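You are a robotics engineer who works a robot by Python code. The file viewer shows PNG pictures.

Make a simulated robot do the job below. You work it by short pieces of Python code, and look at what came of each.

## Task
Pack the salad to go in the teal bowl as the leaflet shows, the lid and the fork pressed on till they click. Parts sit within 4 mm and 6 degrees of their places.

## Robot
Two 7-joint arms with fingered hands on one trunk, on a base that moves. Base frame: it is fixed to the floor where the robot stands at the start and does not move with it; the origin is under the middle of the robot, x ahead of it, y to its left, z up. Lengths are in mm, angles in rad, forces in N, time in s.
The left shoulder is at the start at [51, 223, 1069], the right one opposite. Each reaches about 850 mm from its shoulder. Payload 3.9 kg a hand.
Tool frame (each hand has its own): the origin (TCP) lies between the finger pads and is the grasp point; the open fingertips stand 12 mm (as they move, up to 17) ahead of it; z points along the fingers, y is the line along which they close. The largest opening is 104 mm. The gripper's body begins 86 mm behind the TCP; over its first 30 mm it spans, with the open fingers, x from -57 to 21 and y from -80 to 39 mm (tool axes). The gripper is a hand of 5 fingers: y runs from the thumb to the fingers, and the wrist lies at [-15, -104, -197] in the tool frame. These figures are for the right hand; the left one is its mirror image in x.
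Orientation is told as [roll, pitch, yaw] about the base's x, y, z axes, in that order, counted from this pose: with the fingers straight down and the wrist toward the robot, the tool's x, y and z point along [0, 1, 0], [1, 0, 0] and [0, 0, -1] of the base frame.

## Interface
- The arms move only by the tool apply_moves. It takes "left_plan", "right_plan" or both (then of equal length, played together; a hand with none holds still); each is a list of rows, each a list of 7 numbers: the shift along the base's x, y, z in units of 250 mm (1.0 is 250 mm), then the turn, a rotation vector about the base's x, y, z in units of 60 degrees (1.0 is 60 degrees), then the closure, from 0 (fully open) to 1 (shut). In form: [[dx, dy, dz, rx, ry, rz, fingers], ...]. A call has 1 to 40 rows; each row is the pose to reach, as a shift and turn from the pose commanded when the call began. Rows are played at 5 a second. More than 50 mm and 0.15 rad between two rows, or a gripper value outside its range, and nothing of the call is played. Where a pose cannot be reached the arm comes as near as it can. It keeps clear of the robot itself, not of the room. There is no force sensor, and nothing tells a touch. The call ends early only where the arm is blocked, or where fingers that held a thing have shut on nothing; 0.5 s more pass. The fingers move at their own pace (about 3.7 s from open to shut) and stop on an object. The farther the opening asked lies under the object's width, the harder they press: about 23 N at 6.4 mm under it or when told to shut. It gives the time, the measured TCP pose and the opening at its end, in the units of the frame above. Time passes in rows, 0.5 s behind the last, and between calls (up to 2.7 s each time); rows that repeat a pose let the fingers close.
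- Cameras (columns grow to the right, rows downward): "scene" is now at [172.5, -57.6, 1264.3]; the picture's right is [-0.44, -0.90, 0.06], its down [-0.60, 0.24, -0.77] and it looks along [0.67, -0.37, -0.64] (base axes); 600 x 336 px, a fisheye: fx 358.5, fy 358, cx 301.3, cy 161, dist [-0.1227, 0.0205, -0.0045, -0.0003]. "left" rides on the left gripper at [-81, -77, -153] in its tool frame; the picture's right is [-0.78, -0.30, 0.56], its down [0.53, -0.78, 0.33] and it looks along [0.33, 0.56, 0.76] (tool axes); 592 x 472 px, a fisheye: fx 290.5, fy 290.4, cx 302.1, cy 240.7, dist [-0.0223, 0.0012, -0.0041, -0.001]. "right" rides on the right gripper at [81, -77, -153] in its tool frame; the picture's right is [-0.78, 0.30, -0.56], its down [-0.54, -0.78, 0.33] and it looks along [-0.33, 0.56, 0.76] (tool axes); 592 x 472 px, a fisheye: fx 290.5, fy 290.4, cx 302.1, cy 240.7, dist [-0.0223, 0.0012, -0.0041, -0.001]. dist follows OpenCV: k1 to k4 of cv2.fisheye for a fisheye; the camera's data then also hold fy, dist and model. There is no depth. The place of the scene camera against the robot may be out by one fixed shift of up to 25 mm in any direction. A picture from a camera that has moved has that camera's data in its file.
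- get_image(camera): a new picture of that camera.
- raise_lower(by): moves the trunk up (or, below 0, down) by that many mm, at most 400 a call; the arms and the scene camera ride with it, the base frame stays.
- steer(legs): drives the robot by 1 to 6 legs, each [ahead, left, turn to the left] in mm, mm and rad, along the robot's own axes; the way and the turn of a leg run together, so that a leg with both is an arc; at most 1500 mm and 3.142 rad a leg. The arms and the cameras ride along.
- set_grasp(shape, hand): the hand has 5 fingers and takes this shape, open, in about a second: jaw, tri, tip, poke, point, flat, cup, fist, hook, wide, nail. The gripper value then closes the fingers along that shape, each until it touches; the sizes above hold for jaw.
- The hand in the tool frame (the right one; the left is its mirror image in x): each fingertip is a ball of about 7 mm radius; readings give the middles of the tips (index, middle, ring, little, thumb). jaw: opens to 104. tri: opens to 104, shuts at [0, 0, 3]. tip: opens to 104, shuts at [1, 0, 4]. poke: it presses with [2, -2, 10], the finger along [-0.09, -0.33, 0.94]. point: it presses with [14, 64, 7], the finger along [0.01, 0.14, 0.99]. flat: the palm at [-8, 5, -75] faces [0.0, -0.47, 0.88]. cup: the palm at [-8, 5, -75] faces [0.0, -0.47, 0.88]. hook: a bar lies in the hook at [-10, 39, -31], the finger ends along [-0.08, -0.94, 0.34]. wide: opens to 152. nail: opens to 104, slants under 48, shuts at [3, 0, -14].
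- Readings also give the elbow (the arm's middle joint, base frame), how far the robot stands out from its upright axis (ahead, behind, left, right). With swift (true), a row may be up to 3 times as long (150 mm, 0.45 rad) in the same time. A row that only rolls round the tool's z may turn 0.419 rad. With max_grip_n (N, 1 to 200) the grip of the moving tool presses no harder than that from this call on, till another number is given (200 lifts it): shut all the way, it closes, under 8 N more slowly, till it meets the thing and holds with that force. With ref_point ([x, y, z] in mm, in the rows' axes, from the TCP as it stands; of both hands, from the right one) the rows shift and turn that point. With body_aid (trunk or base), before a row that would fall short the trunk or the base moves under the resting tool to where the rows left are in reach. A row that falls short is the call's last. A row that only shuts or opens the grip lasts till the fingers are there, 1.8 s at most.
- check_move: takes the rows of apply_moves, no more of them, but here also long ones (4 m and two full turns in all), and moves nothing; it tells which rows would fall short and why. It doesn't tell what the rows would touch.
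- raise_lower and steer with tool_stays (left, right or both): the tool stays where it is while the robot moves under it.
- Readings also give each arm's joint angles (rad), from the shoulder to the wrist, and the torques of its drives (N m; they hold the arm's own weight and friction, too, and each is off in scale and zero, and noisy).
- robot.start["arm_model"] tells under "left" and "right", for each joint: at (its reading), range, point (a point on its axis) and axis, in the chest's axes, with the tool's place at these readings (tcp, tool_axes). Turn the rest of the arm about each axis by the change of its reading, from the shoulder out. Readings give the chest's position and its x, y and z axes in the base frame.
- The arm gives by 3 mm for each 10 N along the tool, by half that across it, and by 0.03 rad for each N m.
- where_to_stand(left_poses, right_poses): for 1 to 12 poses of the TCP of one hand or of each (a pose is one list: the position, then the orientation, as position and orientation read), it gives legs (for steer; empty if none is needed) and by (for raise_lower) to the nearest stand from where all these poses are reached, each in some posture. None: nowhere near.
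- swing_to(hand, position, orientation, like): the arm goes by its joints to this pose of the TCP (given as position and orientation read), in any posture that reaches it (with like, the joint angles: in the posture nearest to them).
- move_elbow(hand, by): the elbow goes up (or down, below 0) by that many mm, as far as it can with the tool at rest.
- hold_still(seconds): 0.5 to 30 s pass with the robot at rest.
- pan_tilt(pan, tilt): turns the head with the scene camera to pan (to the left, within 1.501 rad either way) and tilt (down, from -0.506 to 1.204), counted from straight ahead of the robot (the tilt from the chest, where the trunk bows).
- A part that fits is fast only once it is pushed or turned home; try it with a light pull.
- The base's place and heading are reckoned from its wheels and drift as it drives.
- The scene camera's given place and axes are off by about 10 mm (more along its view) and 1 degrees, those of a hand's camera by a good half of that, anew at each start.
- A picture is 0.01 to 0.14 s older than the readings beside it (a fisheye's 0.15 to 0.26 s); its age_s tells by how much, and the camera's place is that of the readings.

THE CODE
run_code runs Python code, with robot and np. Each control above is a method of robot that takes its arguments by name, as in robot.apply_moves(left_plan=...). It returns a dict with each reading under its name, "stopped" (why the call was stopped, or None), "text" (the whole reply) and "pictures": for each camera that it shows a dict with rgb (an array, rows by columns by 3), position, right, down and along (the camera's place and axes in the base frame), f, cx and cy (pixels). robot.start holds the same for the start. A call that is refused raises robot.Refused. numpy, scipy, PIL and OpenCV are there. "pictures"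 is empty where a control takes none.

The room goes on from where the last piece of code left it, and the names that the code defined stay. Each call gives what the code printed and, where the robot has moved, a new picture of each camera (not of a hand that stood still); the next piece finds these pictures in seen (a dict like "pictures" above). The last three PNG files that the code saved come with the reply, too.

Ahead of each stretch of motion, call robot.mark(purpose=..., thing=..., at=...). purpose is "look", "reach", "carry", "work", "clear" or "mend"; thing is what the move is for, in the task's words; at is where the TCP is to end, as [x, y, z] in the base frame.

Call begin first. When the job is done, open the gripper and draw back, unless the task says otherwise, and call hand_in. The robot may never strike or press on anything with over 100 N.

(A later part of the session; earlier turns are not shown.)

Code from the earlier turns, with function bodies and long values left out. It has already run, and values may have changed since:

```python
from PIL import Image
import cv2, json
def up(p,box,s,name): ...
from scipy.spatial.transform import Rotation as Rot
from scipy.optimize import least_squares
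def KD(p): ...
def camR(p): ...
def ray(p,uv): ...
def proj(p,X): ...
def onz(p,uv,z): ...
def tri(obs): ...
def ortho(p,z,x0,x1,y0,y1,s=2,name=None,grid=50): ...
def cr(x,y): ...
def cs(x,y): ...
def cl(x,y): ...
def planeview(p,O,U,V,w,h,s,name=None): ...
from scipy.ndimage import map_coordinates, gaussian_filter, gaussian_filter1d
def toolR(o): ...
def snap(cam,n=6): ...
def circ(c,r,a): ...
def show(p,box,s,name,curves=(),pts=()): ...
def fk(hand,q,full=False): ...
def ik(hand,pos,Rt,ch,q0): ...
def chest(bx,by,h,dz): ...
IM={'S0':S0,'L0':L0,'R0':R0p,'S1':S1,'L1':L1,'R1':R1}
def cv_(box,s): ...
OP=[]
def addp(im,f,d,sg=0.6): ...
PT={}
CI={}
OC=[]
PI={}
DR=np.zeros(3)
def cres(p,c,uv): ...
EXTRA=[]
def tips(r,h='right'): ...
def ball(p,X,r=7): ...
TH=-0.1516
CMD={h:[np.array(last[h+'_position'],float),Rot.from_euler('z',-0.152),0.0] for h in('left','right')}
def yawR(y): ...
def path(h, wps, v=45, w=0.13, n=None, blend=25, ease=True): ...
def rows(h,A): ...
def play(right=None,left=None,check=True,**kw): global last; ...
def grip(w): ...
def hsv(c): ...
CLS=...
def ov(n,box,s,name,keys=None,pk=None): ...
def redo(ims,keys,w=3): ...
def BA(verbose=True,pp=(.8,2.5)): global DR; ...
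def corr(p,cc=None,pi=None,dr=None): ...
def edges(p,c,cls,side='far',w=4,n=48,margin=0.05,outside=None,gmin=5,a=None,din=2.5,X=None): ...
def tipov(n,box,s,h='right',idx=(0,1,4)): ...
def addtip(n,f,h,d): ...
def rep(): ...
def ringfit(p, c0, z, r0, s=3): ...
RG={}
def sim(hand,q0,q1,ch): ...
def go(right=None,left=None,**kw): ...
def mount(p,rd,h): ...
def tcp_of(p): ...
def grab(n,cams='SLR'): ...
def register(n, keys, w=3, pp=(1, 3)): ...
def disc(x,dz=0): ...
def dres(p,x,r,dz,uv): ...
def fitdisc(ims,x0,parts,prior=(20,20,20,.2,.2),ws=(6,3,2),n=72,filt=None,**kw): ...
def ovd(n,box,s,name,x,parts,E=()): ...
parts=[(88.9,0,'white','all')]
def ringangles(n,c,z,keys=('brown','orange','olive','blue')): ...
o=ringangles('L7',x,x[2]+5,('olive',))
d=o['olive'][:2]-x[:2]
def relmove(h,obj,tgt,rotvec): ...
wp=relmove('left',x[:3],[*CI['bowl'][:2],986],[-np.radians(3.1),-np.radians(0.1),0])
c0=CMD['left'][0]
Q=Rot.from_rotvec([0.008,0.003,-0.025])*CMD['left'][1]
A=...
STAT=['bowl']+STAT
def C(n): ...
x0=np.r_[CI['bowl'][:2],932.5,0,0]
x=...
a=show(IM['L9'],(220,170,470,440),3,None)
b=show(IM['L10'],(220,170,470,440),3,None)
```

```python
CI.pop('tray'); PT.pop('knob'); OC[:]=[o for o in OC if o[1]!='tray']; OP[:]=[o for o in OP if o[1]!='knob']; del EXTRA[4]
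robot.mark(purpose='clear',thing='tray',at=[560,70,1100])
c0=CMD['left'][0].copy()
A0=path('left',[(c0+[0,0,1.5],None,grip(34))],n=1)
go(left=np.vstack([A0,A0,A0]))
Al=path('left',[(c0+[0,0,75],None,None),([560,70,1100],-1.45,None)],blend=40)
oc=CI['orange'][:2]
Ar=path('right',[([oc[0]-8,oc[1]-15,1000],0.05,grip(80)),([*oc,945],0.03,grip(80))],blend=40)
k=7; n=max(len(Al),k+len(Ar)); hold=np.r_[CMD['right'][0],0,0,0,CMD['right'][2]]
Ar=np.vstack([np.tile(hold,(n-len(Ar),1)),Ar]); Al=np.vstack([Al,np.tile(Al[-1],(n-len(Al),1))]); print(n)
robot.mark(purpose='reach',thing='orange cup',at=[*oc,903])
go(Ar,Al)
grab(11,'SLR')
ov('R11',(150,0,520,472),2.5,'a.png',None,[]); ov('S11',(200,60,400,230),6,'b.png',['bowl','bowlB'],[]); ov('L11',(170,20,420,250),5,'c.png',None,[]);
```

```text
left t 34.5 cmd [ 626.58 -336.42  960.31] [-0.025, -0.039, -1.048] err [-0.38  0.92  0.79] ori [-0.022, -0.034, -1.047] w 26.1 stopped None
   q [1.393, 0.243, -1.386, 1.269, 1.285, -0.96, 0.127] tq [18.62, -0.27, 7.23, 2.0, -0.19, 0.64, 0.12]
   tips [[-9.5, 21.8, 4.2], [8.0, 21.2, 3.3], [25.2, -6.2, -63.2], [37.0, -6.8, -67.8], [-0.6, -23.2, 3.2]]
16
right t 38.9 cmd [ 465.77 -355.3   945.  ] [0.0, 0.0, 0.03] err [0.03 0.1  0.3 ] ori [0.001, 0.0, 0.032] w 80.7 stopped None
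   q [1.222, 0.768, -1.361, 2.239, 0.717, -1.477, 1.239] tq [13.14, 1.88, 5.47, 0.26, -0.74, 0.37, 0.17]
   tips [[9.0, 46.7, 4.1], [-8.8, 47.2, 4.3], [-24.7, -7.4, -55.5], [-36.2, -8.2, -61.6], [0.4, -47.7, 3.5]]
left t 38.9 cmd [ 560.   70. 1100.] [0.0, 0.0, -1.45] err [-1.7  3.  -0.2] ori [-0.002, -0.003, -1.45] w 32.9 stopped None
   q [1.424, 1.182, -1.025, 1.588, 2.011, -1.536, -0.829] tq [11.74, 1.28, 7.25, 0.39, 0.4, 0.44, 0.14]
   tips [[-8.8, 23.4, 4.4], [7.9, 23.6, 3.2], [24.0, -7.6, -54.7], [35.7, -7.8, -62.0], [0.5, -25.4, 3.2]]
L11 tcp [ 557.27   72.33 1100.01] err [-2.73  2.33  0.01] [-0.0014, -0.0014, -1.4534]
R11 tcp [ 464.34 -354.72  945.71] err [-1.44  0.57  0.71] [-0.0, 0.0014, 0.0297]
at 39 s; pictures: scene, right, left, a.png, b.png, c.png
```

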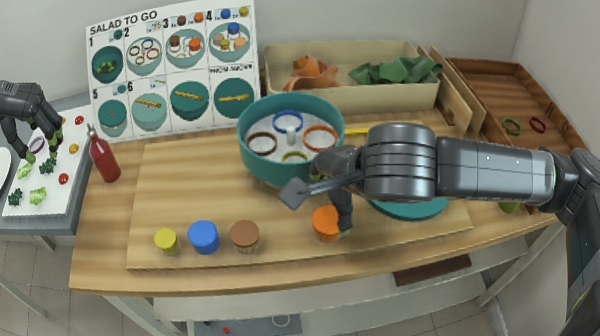

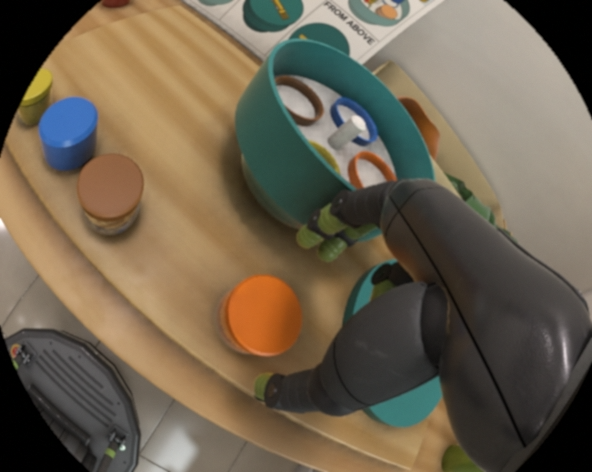

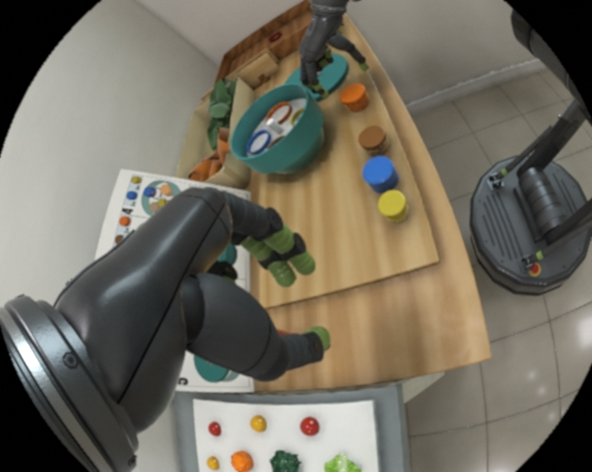

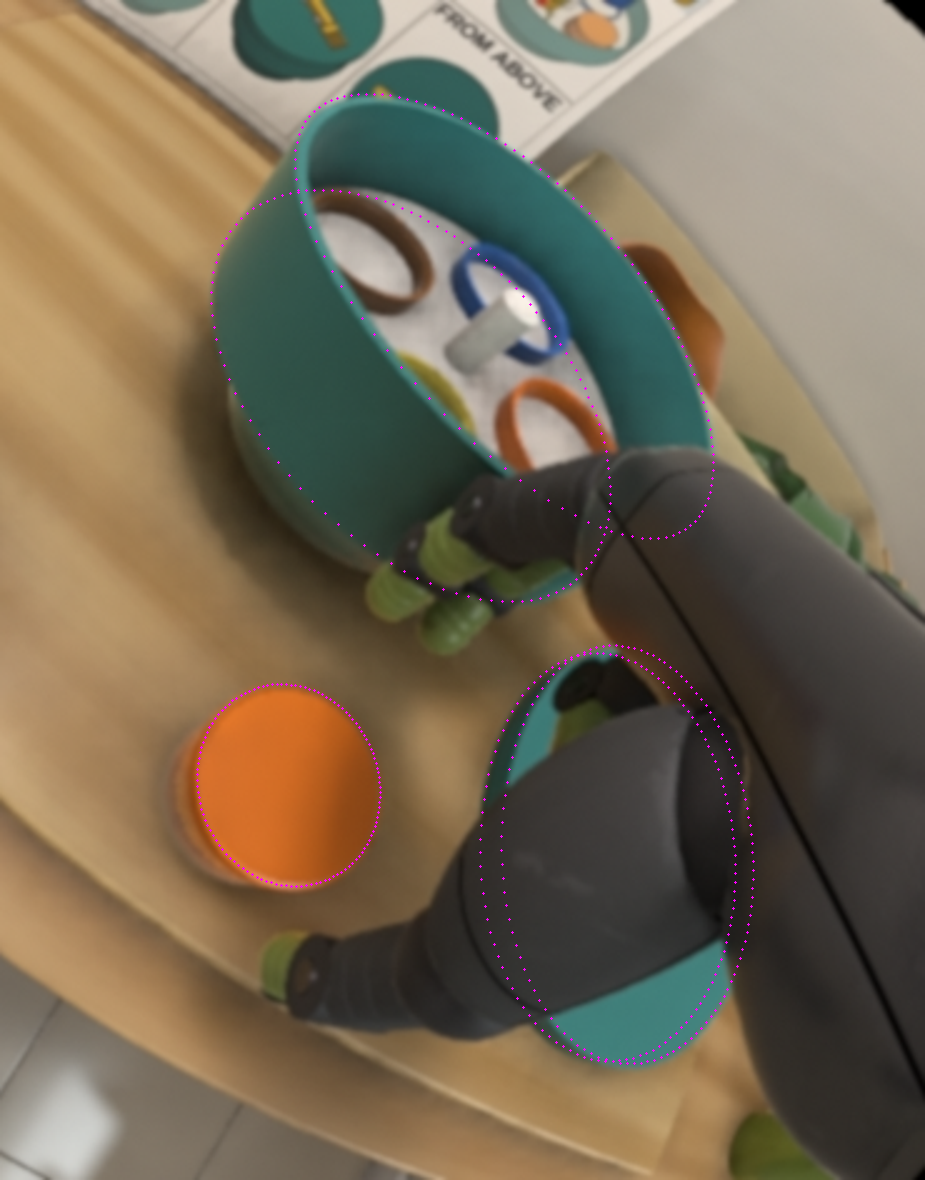

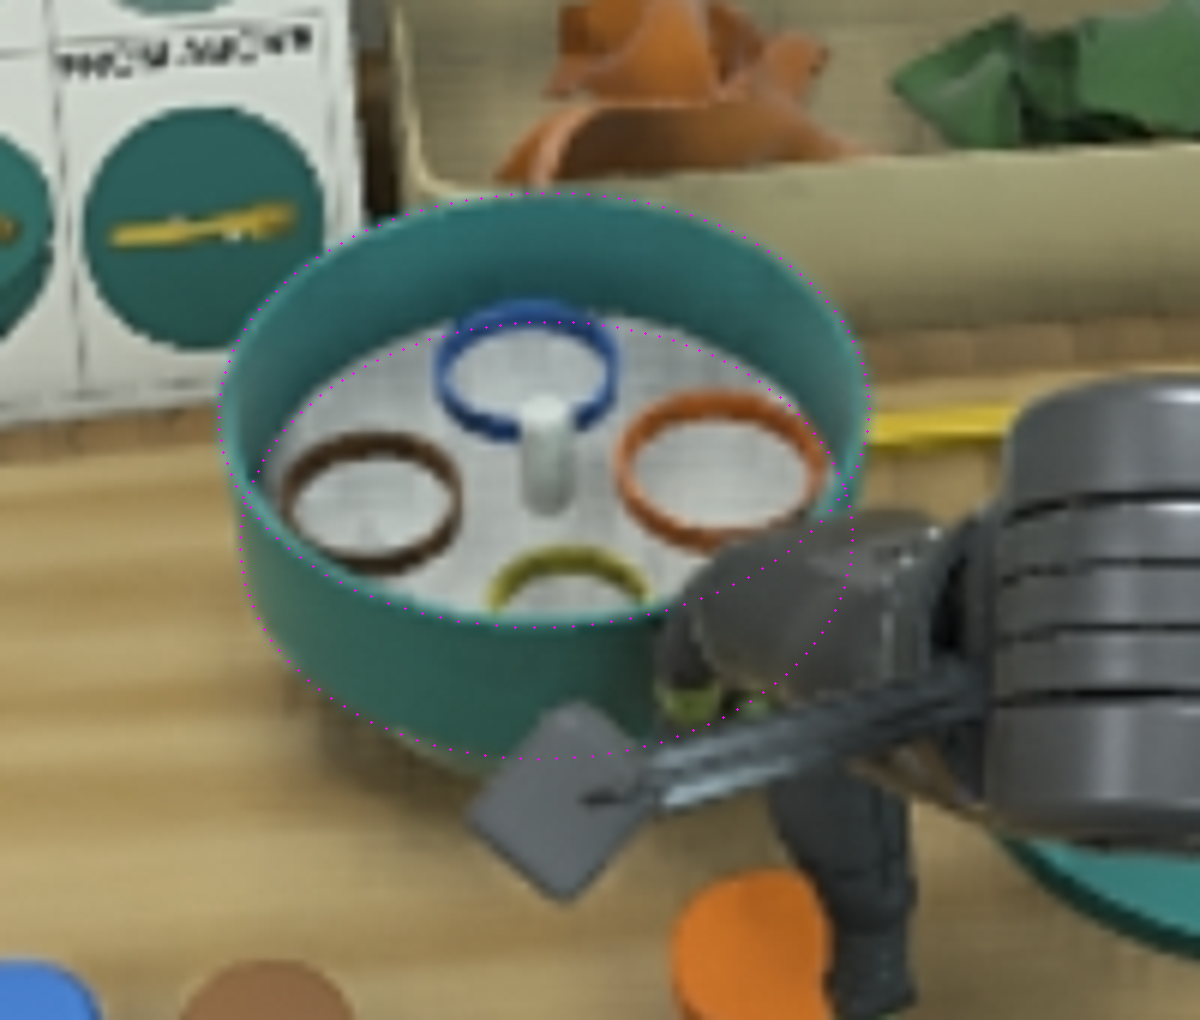

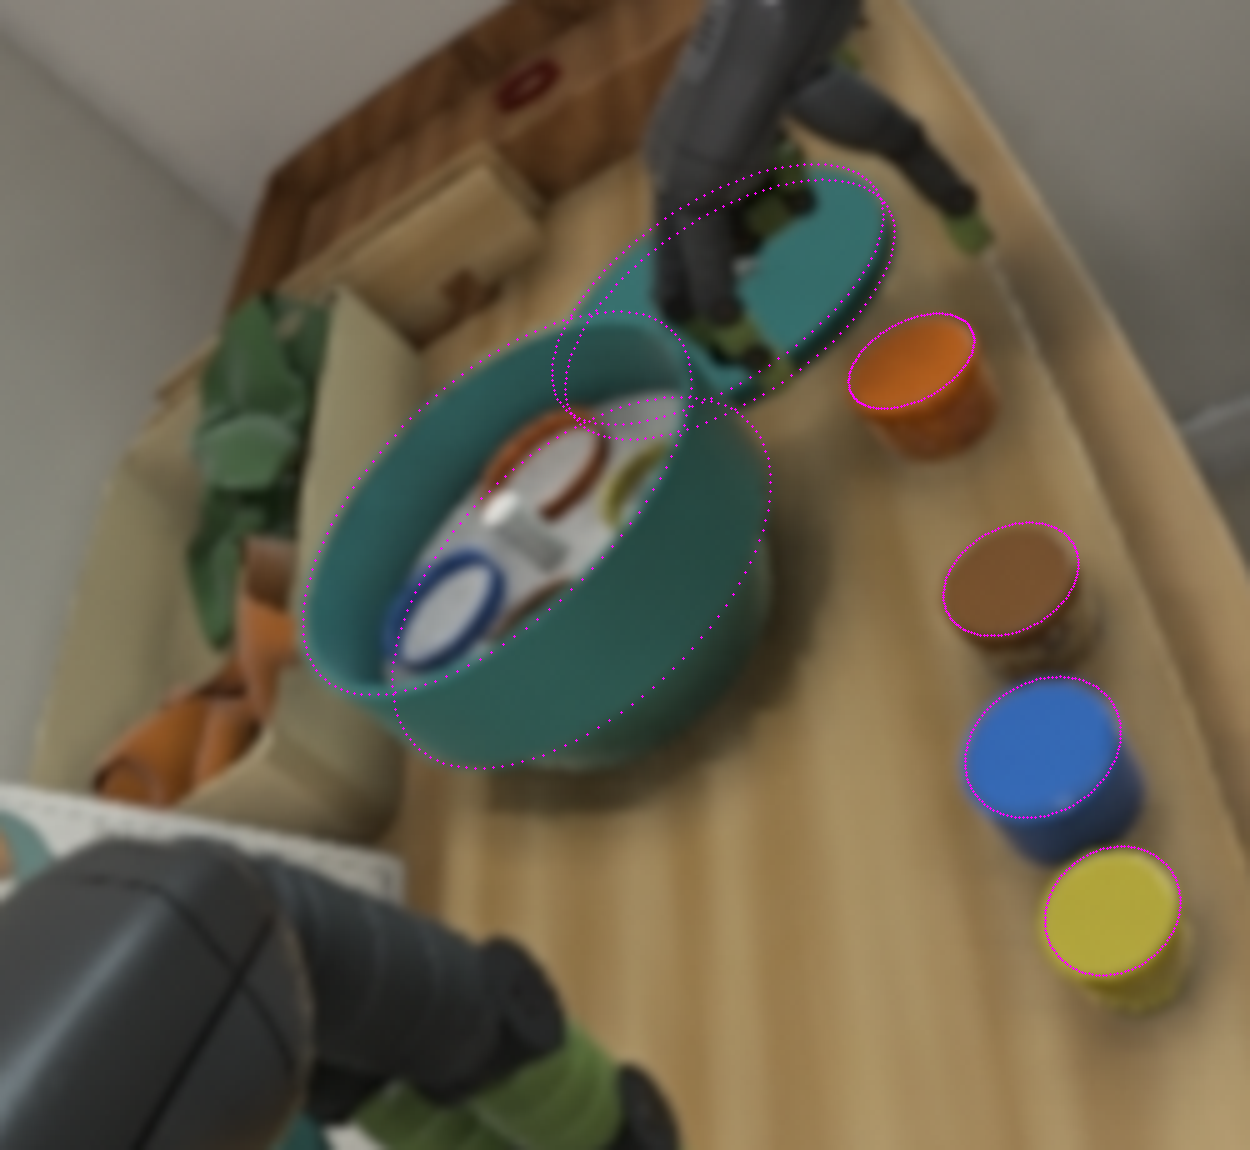

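```python
for n in('L11','S11','R11'): register(n,STAT)
rd=IM['R11']['rd']; T=lambda v,rd=rd,h='right':np.array(rd[h+'_position'])+np.asarray(v)@toolR(rd[h+'_orientation']).T
def toolplane(n,xt,h='right',s=6,y0=-90,y1=90,z0=-110,z1=30):
    rd=IM[n]['rd']; Rt=toolR(rd[h+'_orientation'])
    im=planeview(C(n),np.array(rd[h+'_position'])+Rt@[xt,y0,z0],Rt[:,1],Rt[:,2],y1-y0,z1-z0,s); im=np.clip(255*(im/255.)**0.7,0,255).astype(np.uint8); o=im.copy()
    for y in range(y0,y1,10): cv2.line(o,(int((y-y0)*s),0),(int((y-y0)*s),2000),(255,255,0),1); cv2.putText(o,str(y),(int((y-y0)*s),12),0,0.4,(255,0,0))
    for z in range(z0,z1,10): cv2.line(o,(0,int((z-z0)*s)),(2000,int((z-z0)*s)),(255,255,0),1); cv2.putText(o,str(z),(0,int((z-z0)*s)),0,0.4,(255,0,0))
    return cv2.addWeighted(im,.6,o,.4,0)
Image.fromarray(toolplane('L11',9)).save('a.png')
Image.fromarray(toolplane('R7',-9,'left')).save('b.png')
Image.fromarray(np.hstack([show(IM['R11'],(10,60,160,250),5,None),show(IM['R11'],(200,220,350,410),5,None)])).save('c.png')
```

```text
L11 reg [-0.54  0.94  0.59 -1.62  1.74 -0.77] [('bowl', 21, 0.21), ('bowlB', 10, 0.3), ('lid', 11, 0.12), ('lidB', 11, 0.2), ('olive', 8, 0.09), ('blue', 10, 0.16), ('orange', 11, 0.28), ('brown', 11, 0.21)]
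S11 reg [ 0.17  0.07  0.01 -0.1   0.52 -0.02] [('bowl', 22, 0.18), ('bowlB', 5, 0.1), ('lidB', 13, 0.26), ('olive', 10, 0.12), ('blue', 10, 0.1), ('orange', 5, 0.21), ('brown', 9, 0.18)]
R11 reg [0.84 0.02 0.48 2.49 0.59 2.51] [('bowl', 19, 0.21), ('lid', 10, 0.24), ('blue', 11, 0.22), ('orange', 12, 0.18), ('brown', 12, 0.2)]
at 39 s; pictures: a.png, b.png, c.png
```

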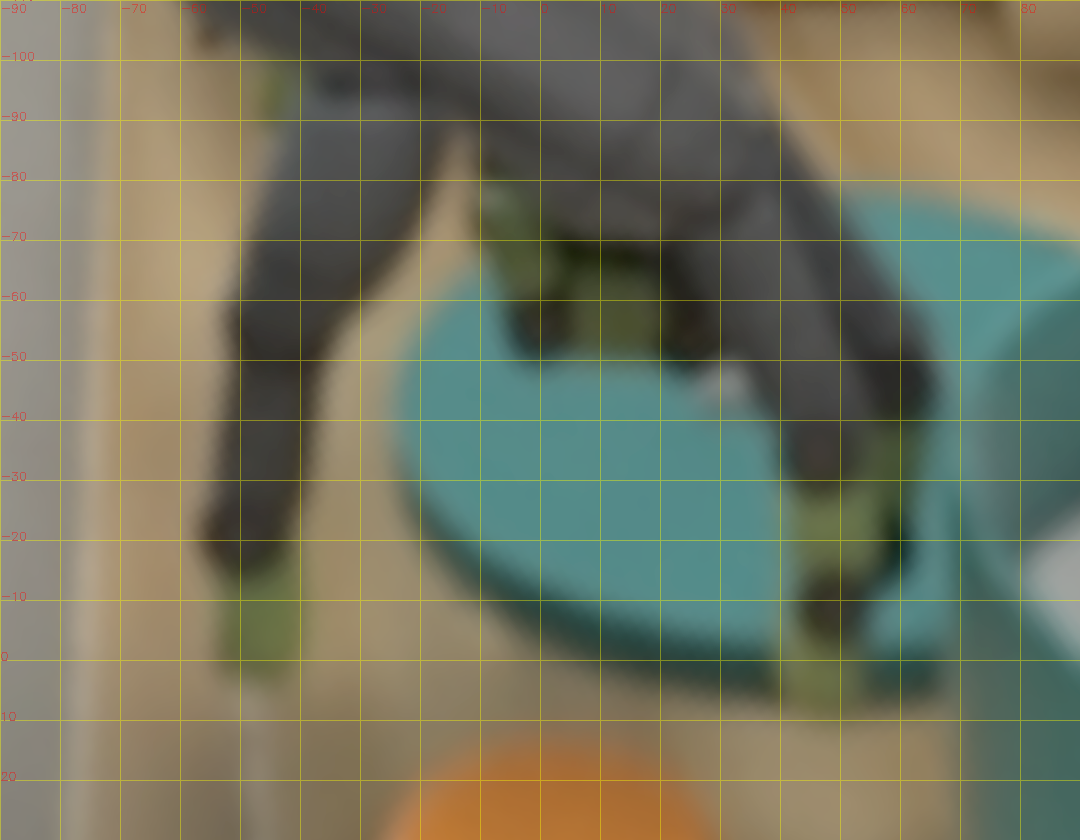

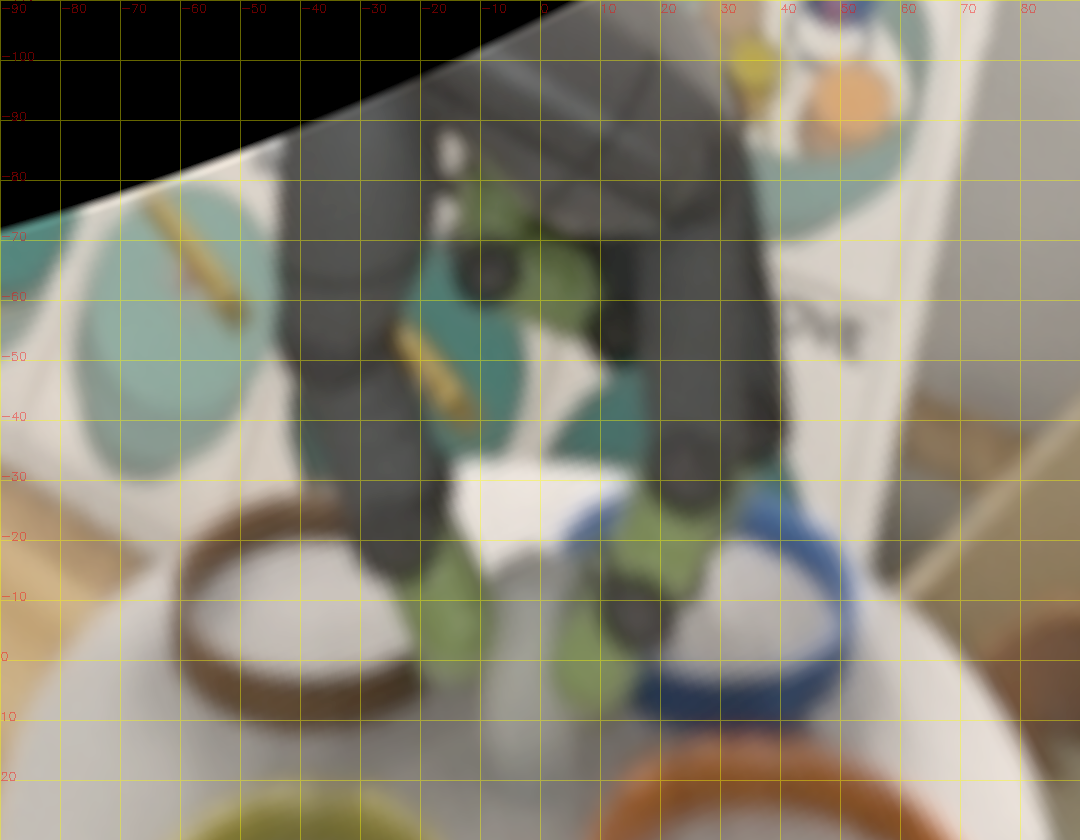

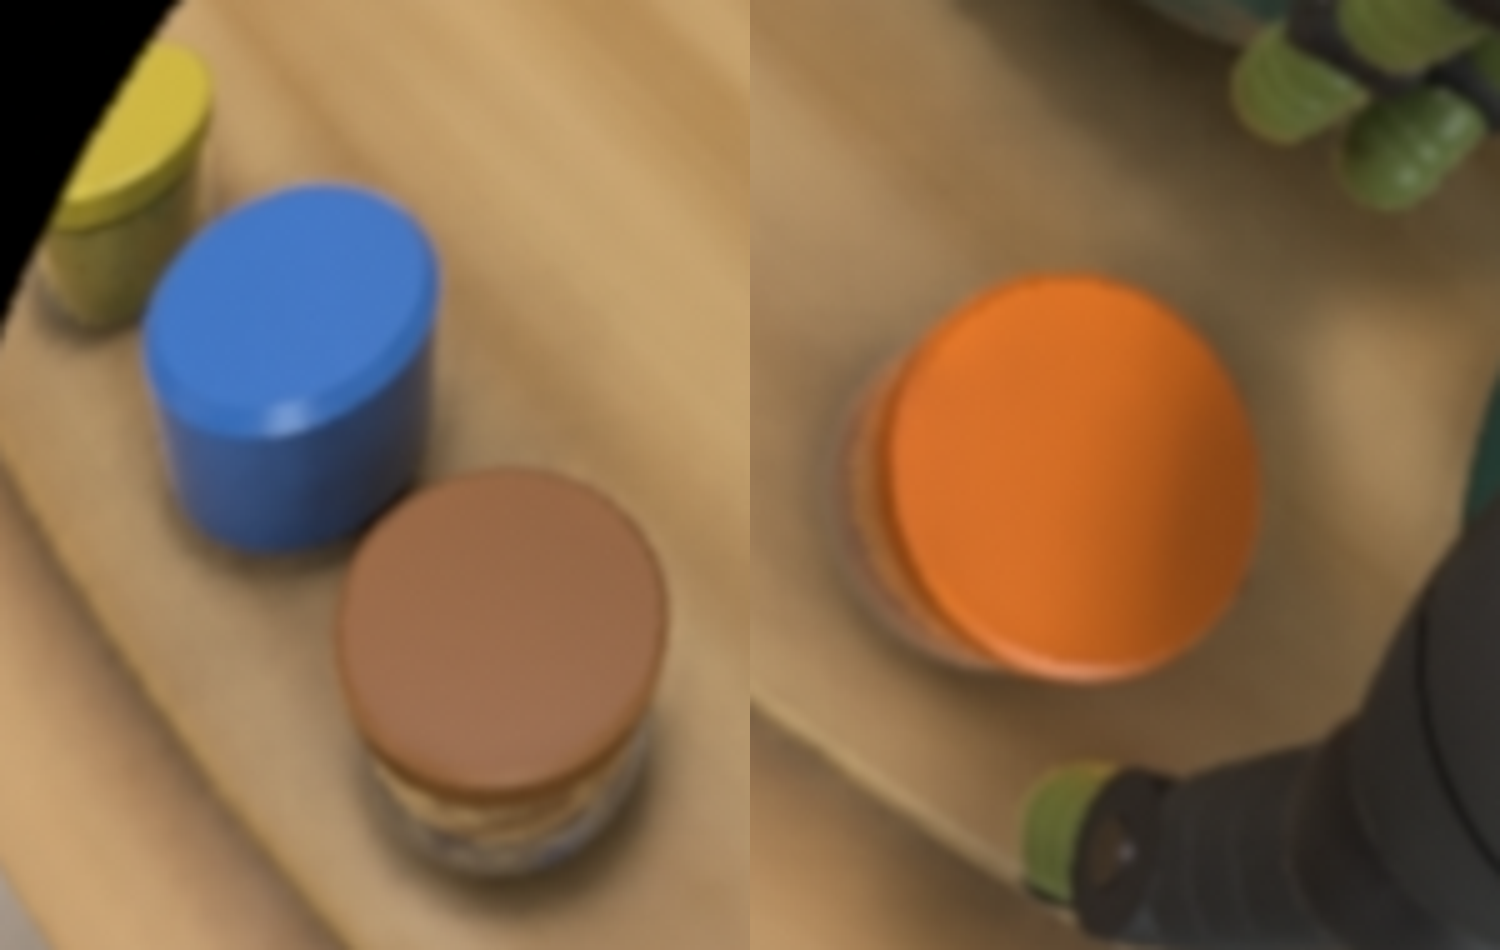

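```python
CLS['grey']=lambda h:(h[:,1]<0.22)&(h[:,2]>0.25)
CLS['rbrown']=lambda h:(h[:,0]>5)&(h[:,0]<40)&(h[:,1]>0.25)
CLS['rorange']=lambda h:(h[:,0]>8)&(h[:,0]<32)&(h[:,1]>0.4)
CLS['rolive']=lambda h:(h[:,0]>42)&(h[:,0]<70)&(h[:,1]>0.35)
CLS['rblue']=lambda h:(h[:,0]>205)&(h[:,0]<240)&(h[:,1]>0.3)
def redges(p,c,r,side,sign,col,w=2.5,n=60):
    if '_sm' not in p: p['_sm']=gaussian_filter(np.asarray(p['rgb'],float),(0.6,0.6,0))
    a=np.linspace(0,2*np.pi,n,endpoint=False); X=circ(c,r,a); v=p['position']-X; fac=v[:,0]*np.cos(a)+v[:,1]*np.sin(a)
    ok=fac<0 if side=='far' else fac>0
    u0=proj(p,X); t=proj(p,circ(c,r,a+0.01))-u0; t/=np.linalg.norm(t,axis=1)[:,None]; nn=np.stack([t[:,1],-t[:,0]],1)
    nn*=sign*np.sign(((proj(p,circ(c,r+1,a))-u0)*nn).sum(1))[:,None]  # toward the white side
    smp=lambda U:np.stack([map_coordinates(p['_sm'][...,k],[U[...,1],U[...,0]],order=3,mode='nearest') for k in range(3)],-1)
    s=np.arange(-w-.5,w+.51,0.1); pr=smp(u0[:,None]+nn[:,None]*s[None,:,None])[...,0 if col=='blue' else 2]
    g=pr[:,10:]-pr[:,:-10]; sc=s[5:-5]; j=g.argmax(1); ok&=(j>0)&(j<len(sc)-1)&(g.max(1)>4)
    e=u0+nn*sc[j][:,None]; ok&=CLS['r'+col](hsv(smp(e-nn*1.5)))&CLS['grey'](hsv(smp(e+nn*3.5)))
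    return e[ok]
RD={k:np.array([RG[k][2]-1.2,RG[k][2]+1.2,8.]) for k in RG}
def fitring(ims,col,c0,free=False,zs=0.3,ws=(3.5,2)):
    x=np.r_[c0,RD[col]]; x0=x.copy()
    for w in ws:
        E=[]
        for n in ims:
            p=C(n)
            for ir,top,side,sg in((4,1,'far',1),(4,0,'near',1),(3,1,'near',-1),(3,0,'far',-1)):
                e=redges(p,x[:3]+[0,0,top*x[5]],x[ir],side,sg,col,w)
                if len(e): E.append((n,p,ir,top,e))
        pr=np.array([10,10,zs]+([3,3,3] if free else [.2,.2,.05]))
        s=least_squares(lambda y:np.concatenate([cres(p,[y[0],y[1],y[2]+top*y[5],y[ir]],e)/0.5 for n,p,ir,top,e in E]+[(y-x0)/pr]),x,loss='soft_l1'); x=s.x
    print('ring',col,ims,x,sum(len(e[4]) for e in E),round(float(np.median(np.abs(s.fun))*.5),2)); return x
for k in('orange','olive','brown','blue'):
    y=fitring(['L5','R3'],k,np.r_[RG[k][:2],879.5],True,2); RD[k]=y[3:]
RP={}
for k,ang in(('brown',90),('blue',0),('orange',-90),('olive',180)):
    a=np.radians(ang)+TH; c0=np.r_[CI['bowl'][:2]+52.7*np.array([np.cos(a),np.sin(a)]),935]
    y=fitring(['R11','S11','L11'] ,k,c0,False,3); RP[k]=y[:3]; print('   vs nominal',y[:3]-c0)
oc=CI['orange'][:2]
x,E=fitdisc(['R11'],np.r_[CI['orange'][:3],0,0],[(27.74,0,'orange','far')],prior=(5,5,.2,.001,.001),ws=(2,))
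```

```text
ring orange ['L5', 'R3'] [ 675.63 -177.93  878.78   28.4    31.2     8.11] 223 0.2
ring olive ['L5', 'R3'] [ 607.27 -148.13  878.85   20.1    23.42    6.35] 234 0.21
ring brown ['L5', 'R3'] [636.81 -79.67 879.31  24.38  27.3    7.98] 196 0.2
ring blue ['L5', 'R3'] [ 704.9  -109.67  880.05   26.17   29.23    6.7 ] 143 0.19
ring brown ['R11', 'S11', 'L11'] [ 632.65 -284.3   934.7    24.27   27.69    8.02] 144 0.22
   vs nominal [-0.83 -0.11 -0.3 ]
ring blue ['R11', 'S11', 'L11'] [ 677.15 -344.71  934.91   25.67   29.4     6.71] 227 0.17
   vs nominal [-0.47 -0.46 -0.09]
ring orange ['R11', 'S11', 'L11'] [ 616.65 -389.01  934.47   28.27   31.33    8.11] 180 0.2
   vs nominal [-0.92 -0.63 -0.53]
ring olive ['R11', 'S11', 'L11'] [ 571.69 -328.39  937.28   19.35   23.44    6.36] 77 0.21
   vs nominal [-1.74 -0.06  2.28]
disc [ 465.76 -355.07  907.88] tilt deg [-0.  0.] sd [0.13 0.15 0.2 ] [0.06 0.06] [('R11', 43, 0.1)]
at 39 s; pictures: none, as the robot has not moved
```

```python
g=np.r_[CI['orange'][:2],899.5]
robot.mark(purpose='reach',thing='orange cup',at=g.tolist())
A=path('right',[(g,None,grip(70))],n=4); B=A[-1:].copy(); B[:,6]=grip(40)
go(right=np.vstack([A,B]),max_grip_n=10)
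grab(12,'R')
ov('R12',(170,160,470,472),3,'a.png',['orange'],[]);
```

```text
right t 41.2 cmd [ 465.77 -355.3   899.5 ] [0.0, 0.0, 0.03] err [-1.37 -0.9  -0.2 ] ori [0.001, 0.0, 0.032] w 47.9 stopped None
   q [1.127, 0.766, -1.412, 2.199, 0.592, -1.403, 1.25] tq [13.45, 1.63, 5.21, 0.95, -0.78, 0.36, 0.16]
   tips [[8.9, 31.0, 3.5], [-8.2, 30.8, 3.5], [-24.9, -7.3, -59.5], [-35.3, -8.0, -67.0], [1.0, -31.9, 3.4]]
R12 tcp [ 465.12 -354.82  901.3 ] err [-0.65  0.48  1.8 ] [0.0003, 0.0012, 0.0304]
at 41 s; pictures: scene, right, a.png
```

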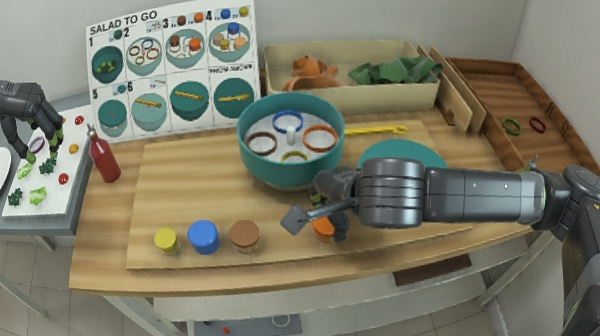

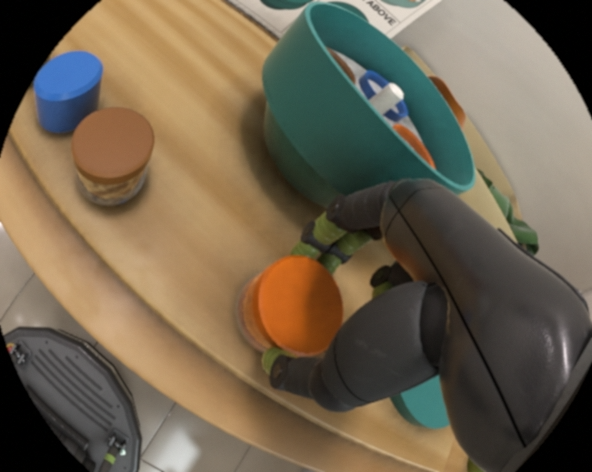

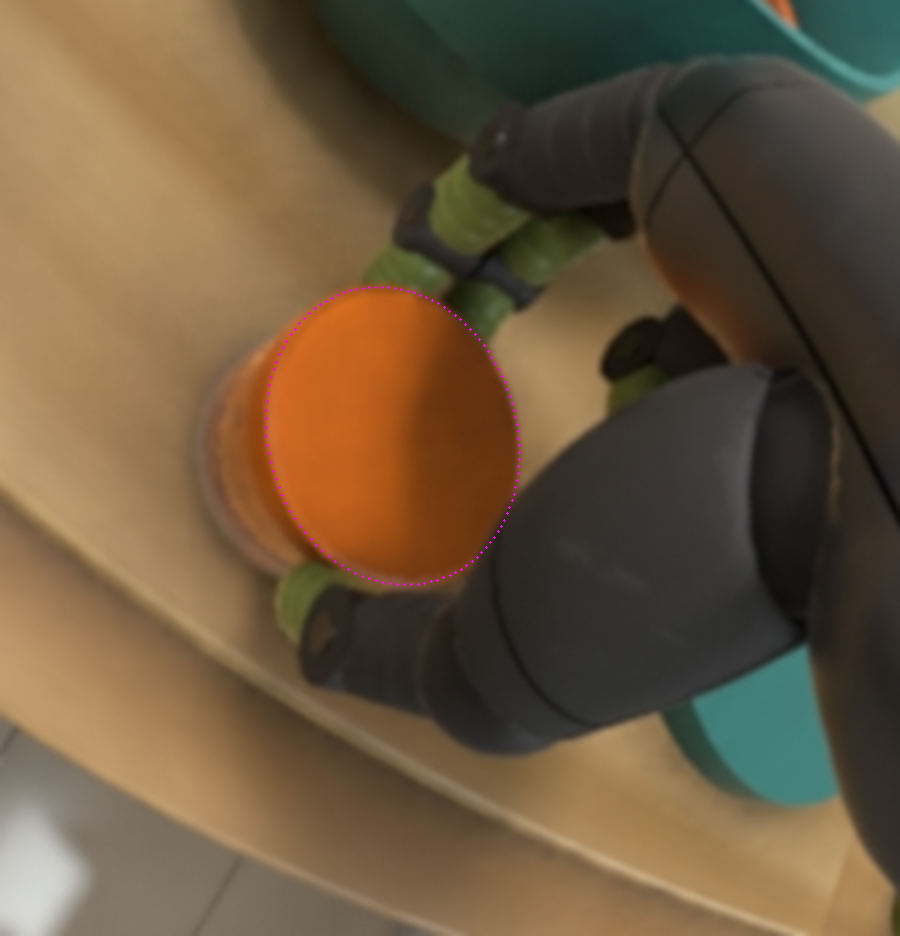

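```python
CUP={k:CI[k].copy() for k in('olive','blue','brown','orange')}
ZB=875.5; ZT=934.7
def carry(col,yaw,up=15):
    c=CMD['right'][0]; t=np.r_[RP[col][:2],c[2]+ZT-ZB]
    robot.mark(purpose='carry',thing=col+' cup',at=t.tolist())
    go(right=path('right',[([c[0],c[1],1032],None,None),([t[0],t[1],1032],yaw,None),(t+[0,0,up],None,None)],v=34,w=0.11,blend=30))
    return t
STAT.remove('orange')
tp=carry('orange',0.03)
grab(13,'SLR')
for n in('L13','S13','R13'): register(n,STAT)
def cupfit(ims,col,zoff=7.5):
    x0=np.r_[IM[ims[0]]['rd']['right_position']+[0,0,zoff],0,0]
    return fitdisc(ims,x0,[(CUP[col][3],0,col,'far')],prior=(5,5,1,.03,.03),ws=(5,2),outside='any')
x,E=cupfit(['R13'],'orange'); y=fitring(['R13'],'orange',RP['orange']); fitring(['R13'],'brown',RP['brown']);fitring(['R13'],'olive',np.r_[RP['olive'][:2],ZT]);fitring(['R13'],'blue',RP['blue'])
a=ovd('R13',(200,210,380,400),4,None,x,[(27.74,0,0,0),(26,-32.3,0,0)],E); b=show(IM['R12'],(200,210,380,400),4,None)
Image.fromarray(np.hstack([a,b])).save('a.png')
```

```text
right t 44.2 cmd [ 616.65 -389.01  973.7 ] [0.0, 0.0, 0.03] err [-0.35  0.61 -0.1 ] ori [0.001, 0.001, 0.032] w 47.3 stopped None
   q [1.332, 0.606, -1.286, 1.656, 0.887, -1.278, 0.859] tq [18.33, 0.59, 6.53, 0.38, -0.68, 0.76, 0.18]
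   tips [[8.9, 31.0, 3.5], [-8.9, 29.7, 3.7], [-25.7, -3.5, -65.4], [-37.0, -6.1, -70.8], [0.0, -33.3, 2.8]]
L13 tcp [ 557.85   73.22 1100.62] err [-2.15  3.22  0.62] [-0.0013, -0.0027, -1.4513]
R13 tcp [ 615.77 -388.47  972.19] err [-0.88  0.54 -1.51] [0.0007, 0.0021, 0.0303]
L13 reg [-0.95 -0.18  0.34 -0.84  2.44 -2.79] [('bowl', 11, 0.2), ('bowlB', 11, 0.11), ('lid', 20, 0.1), ('lidB', 13, 0.1), ('olive', 8, 0.05), ('blue', 10, 0.25), ('brown', 11, 0.21)]
S13 reg [ 0.18 -0.08 -0.02 -0.35  0.69  0.39] [('bowl', 13, 0.29), ('bowlB', 10, 0.09), ('lid', 27, 0.09), ('lidB', 20, 0.3), ('olive', 10, 0.1), ('blue', 10, 0.02), ('brown', 9, 0.31)]
R13 reg [0. 0. 0. 0. 0. 0.] []
disc [ 614.7  -388.    979.97] tilt deg [-1.7  -1.83] sd [0.31 0.34 0.38] [0.92 1.08] [('R13', 43, 0.26)]
ring orange ['R13'] [ 615.8  -388.58  934.35   28.22   31.      8.11] 34 0.22
ring brown ['R13'] [ 631.4  -286.92  934.58   23.43   26.46    8.  ] 101 0.25
ring olive ['R13'] [ 573.32 -329.34  934.6    19.61   22.59    6.36] 100 0.35
ring blue ['R13'] [ 674.01 -345.03  934.78   25.32   28.64    6.72] 94 0.24
at 44 s; pictures: scene, right, a.png
```

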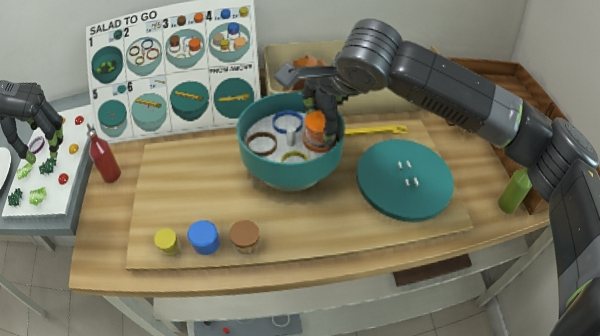

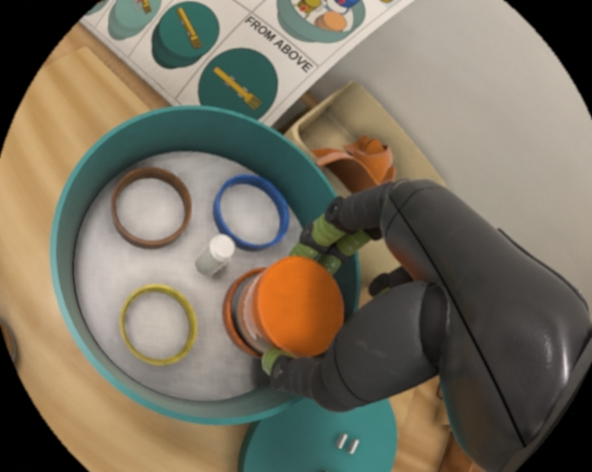

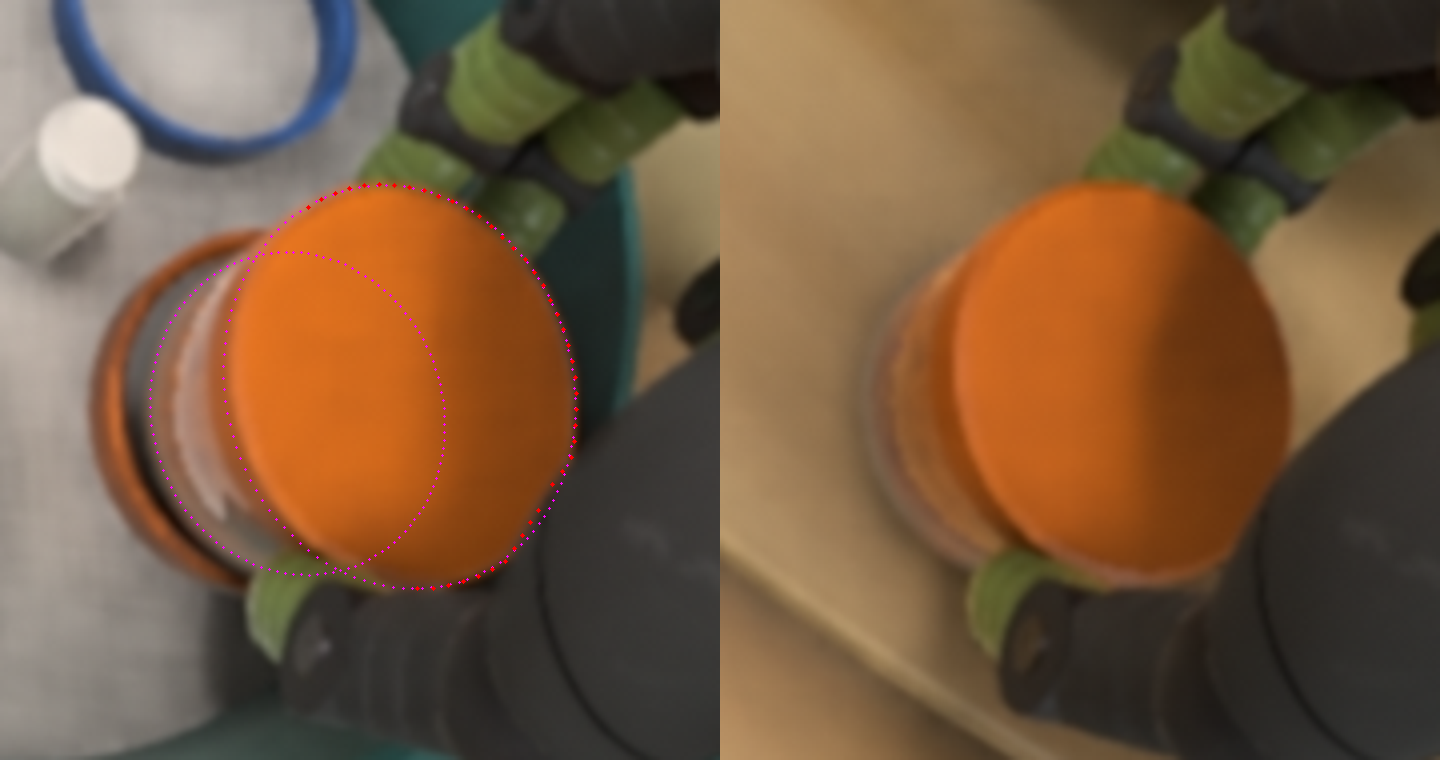

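```python
ov('R13',(0,60,450,472),2.5,'a.png',['bowl','bowlB','lid','brown'],['c1','c2'])
register('R13',STAT,w=8,pp=(2,4))
ov('R13',(0,60,450,472),2.5,'b.png',['bowl','bowlB','lid','brown'],['c1','c2'])
x,E=cupfit(['R13'],'orange'); y=fitring(['R13'],'orange',RP['orange']); fitring(['R13'],'brown',RP['brown']);fitring(['R13'],'olive',np.r_[RP['olive'][:2],ZT]);fitring(['R13'],'blue',RP['blue'])
Image.fromarray(np.hstack([tipov('S13',(280,80,360,160),8),tipov('L13',(230,60,310,140),8)])).save('c.png')
```

```text
R13 reg [-0.74  1.01  6.07  0.09  0.37  0.84] [('bowl', 32, 0.13), ('lid', 8, 0.05)]
disc [ 613.68 -386.7   985.75] tilt deg [-1.41 -3.38] sd [0.45 0.48 0.43] [1.22 1.43] [('R13', 38, 0.35)]
ring orange ['R13'] [ 617.17 -388.89  934.46   28.2    31.28    8.11] 35 0.1
ring brown ['R13'] [ 633.28 -284.71  934.7    24.19   27.35    8.  ] 105 0.21
ring olive ['R13'] [ 573.28 -328.61  934.72   20.28   23.29    6.36] 106 0.44
ring blue ['R13'] [ 677.35 -344.76  934.99   26.12   29.57    6.72] 94 0.21
at 44 s; pictures: a.png, b.png, c.png
```

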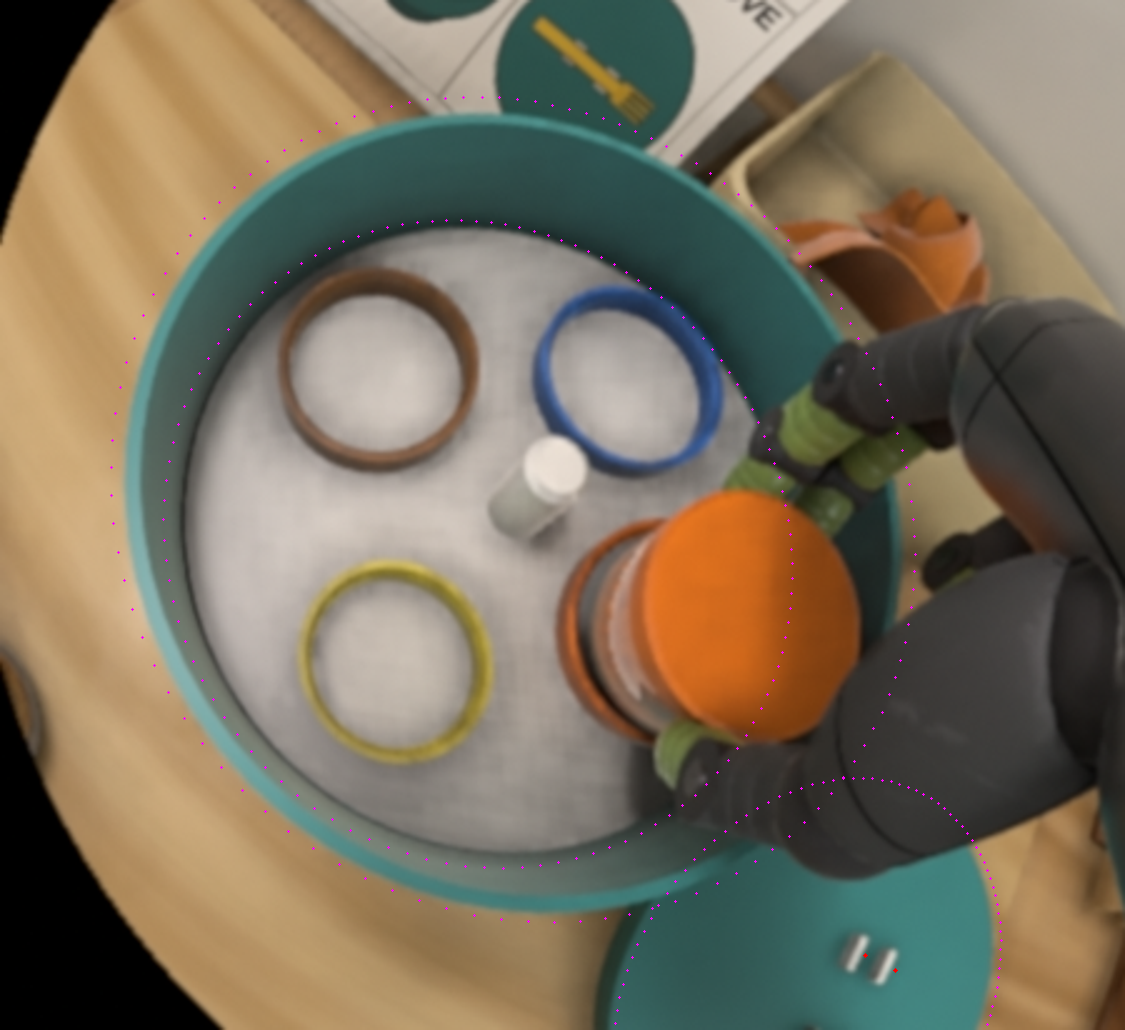

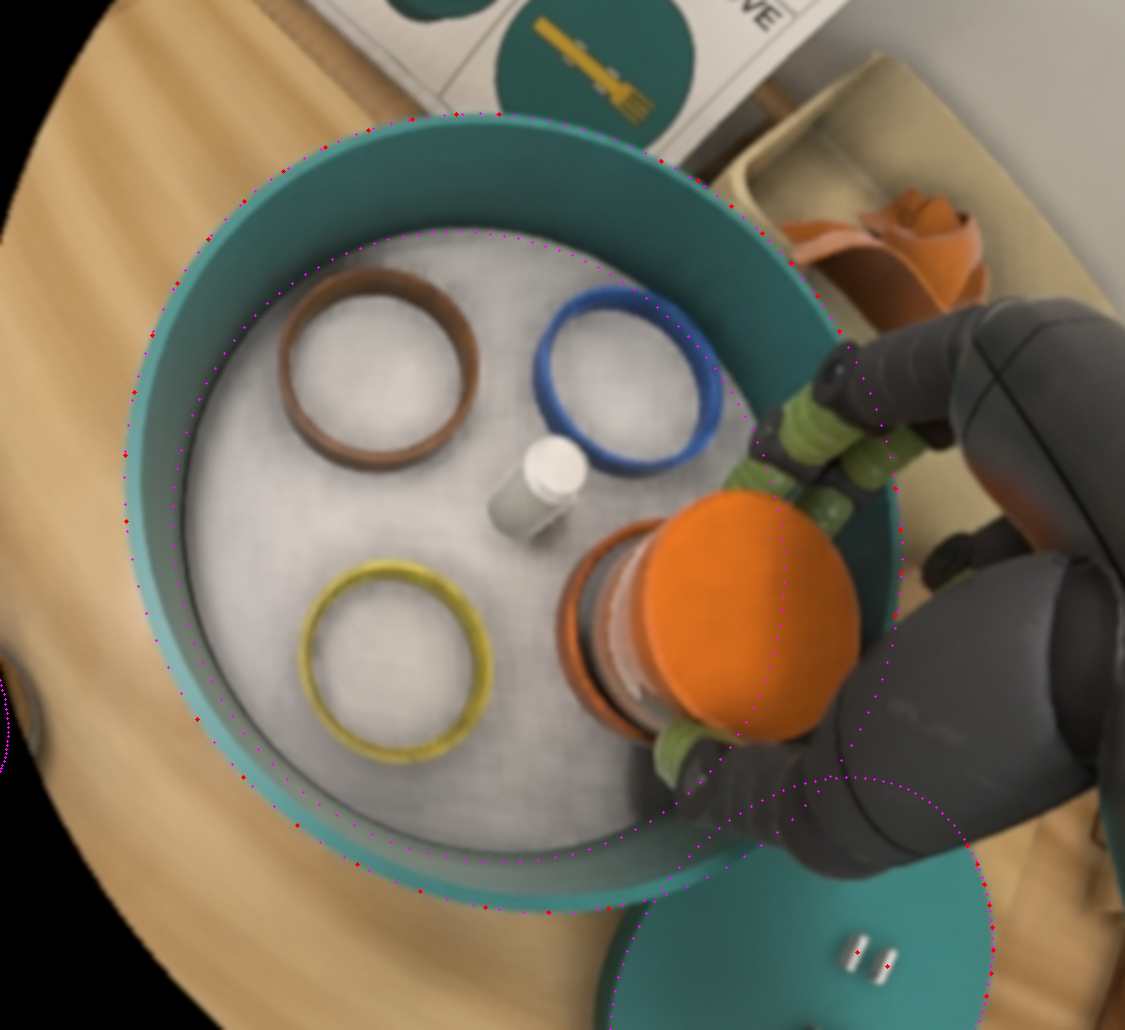

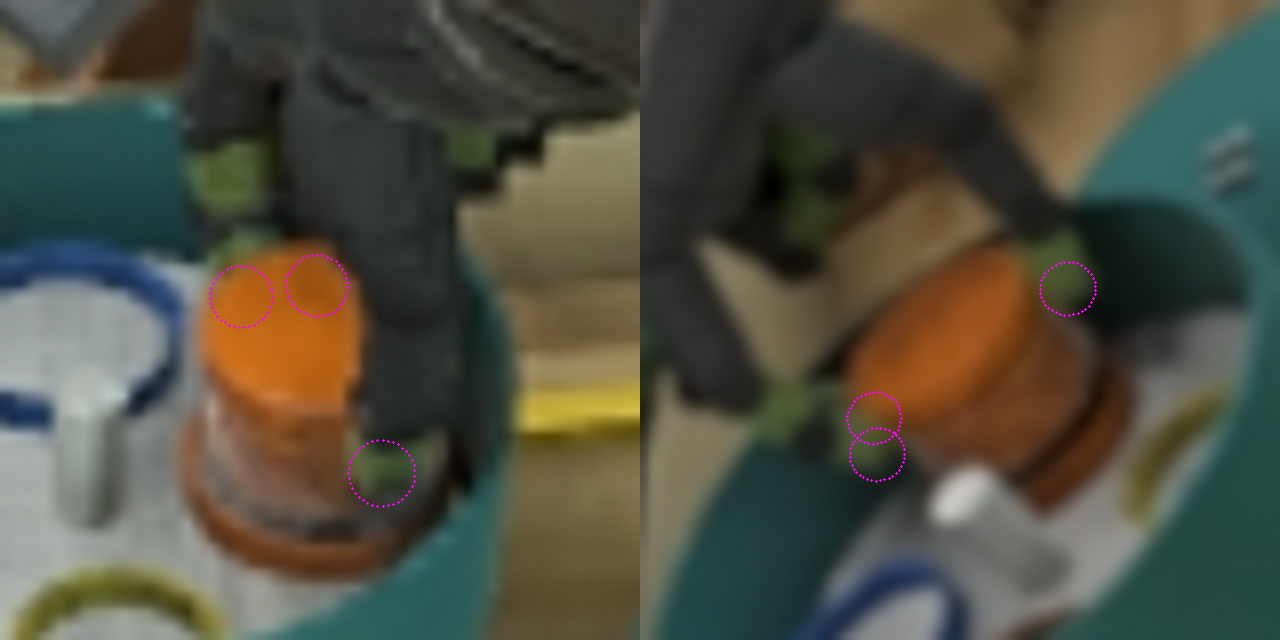

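```python
grab(14,'SLR')
print(IM['R14']['age_s'],np.abs(IM['R14']['rgb']-IM['R13']['rgb']).mean())
for n in('L14','S14'): register(n,STAT)
register('R14',STAT,w=8,pp=(2,4))
x,E=cupfit(['R14'],'orange'); y=fitring(['R14'],'orange',RP['orange'])
Image.fromarray(np.hstack([tipov('S14',(280,80,360,160),8),tipov('L14',(230,60,310,140),8)])).save('c.png')
```

```text
L14 tcp [ 557.85   73.22 1100.62] err [-2.15  3.22  0.62] [-0.0013, -0.0027, -1.4513]
R14 tcp [ 615.77 -388.47  972.19] err [-0.88  0.54 -1.51] [0.0007, 0.0021, 0.0303]
0.198 3.1221158923754264
L14 reg [-0.89 -0.23  0.36 -0.76  2.6  -2.8 ] [('bowl', 11, 0.29), ('bowlB', 12, 0.11), ('lid', 20, 0.09), ('lidB', 13, 0.12), ('olive', 8, 0.02), ('blue', 10, 0.17), ('brown', 11, 0.38)]
S14 reg [ 0.21 -0.07 -0.03 -0.33  0.67  0.32] [('bowl', 13, 0.21), ('bowlB', 10, 0.11), ('lid', 27, 0.09), ('lidB', 20, 0.29), ('olive', 10, 0.1), ('blue', 10, 0.0), ('brown', 8, 0.2)]
R14 reg [-0.75  1.01  6.06  0.01  0.39  0.88] [('bowl', 32, 0.12), ('lid', 8, 0.06)]
disc [ 613.64 -386.68  985.79] tilt deg [-1.44 -3.37] sd [0.46 0.49 0.43] [1.23 1.43] [('R14', 38, 0.35)]
ring orange ['R14'] [ 617.15 -388.89  934.45   28.19   31.26    8.11] 37 0.1
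at 44 s; pictures: c.png
```

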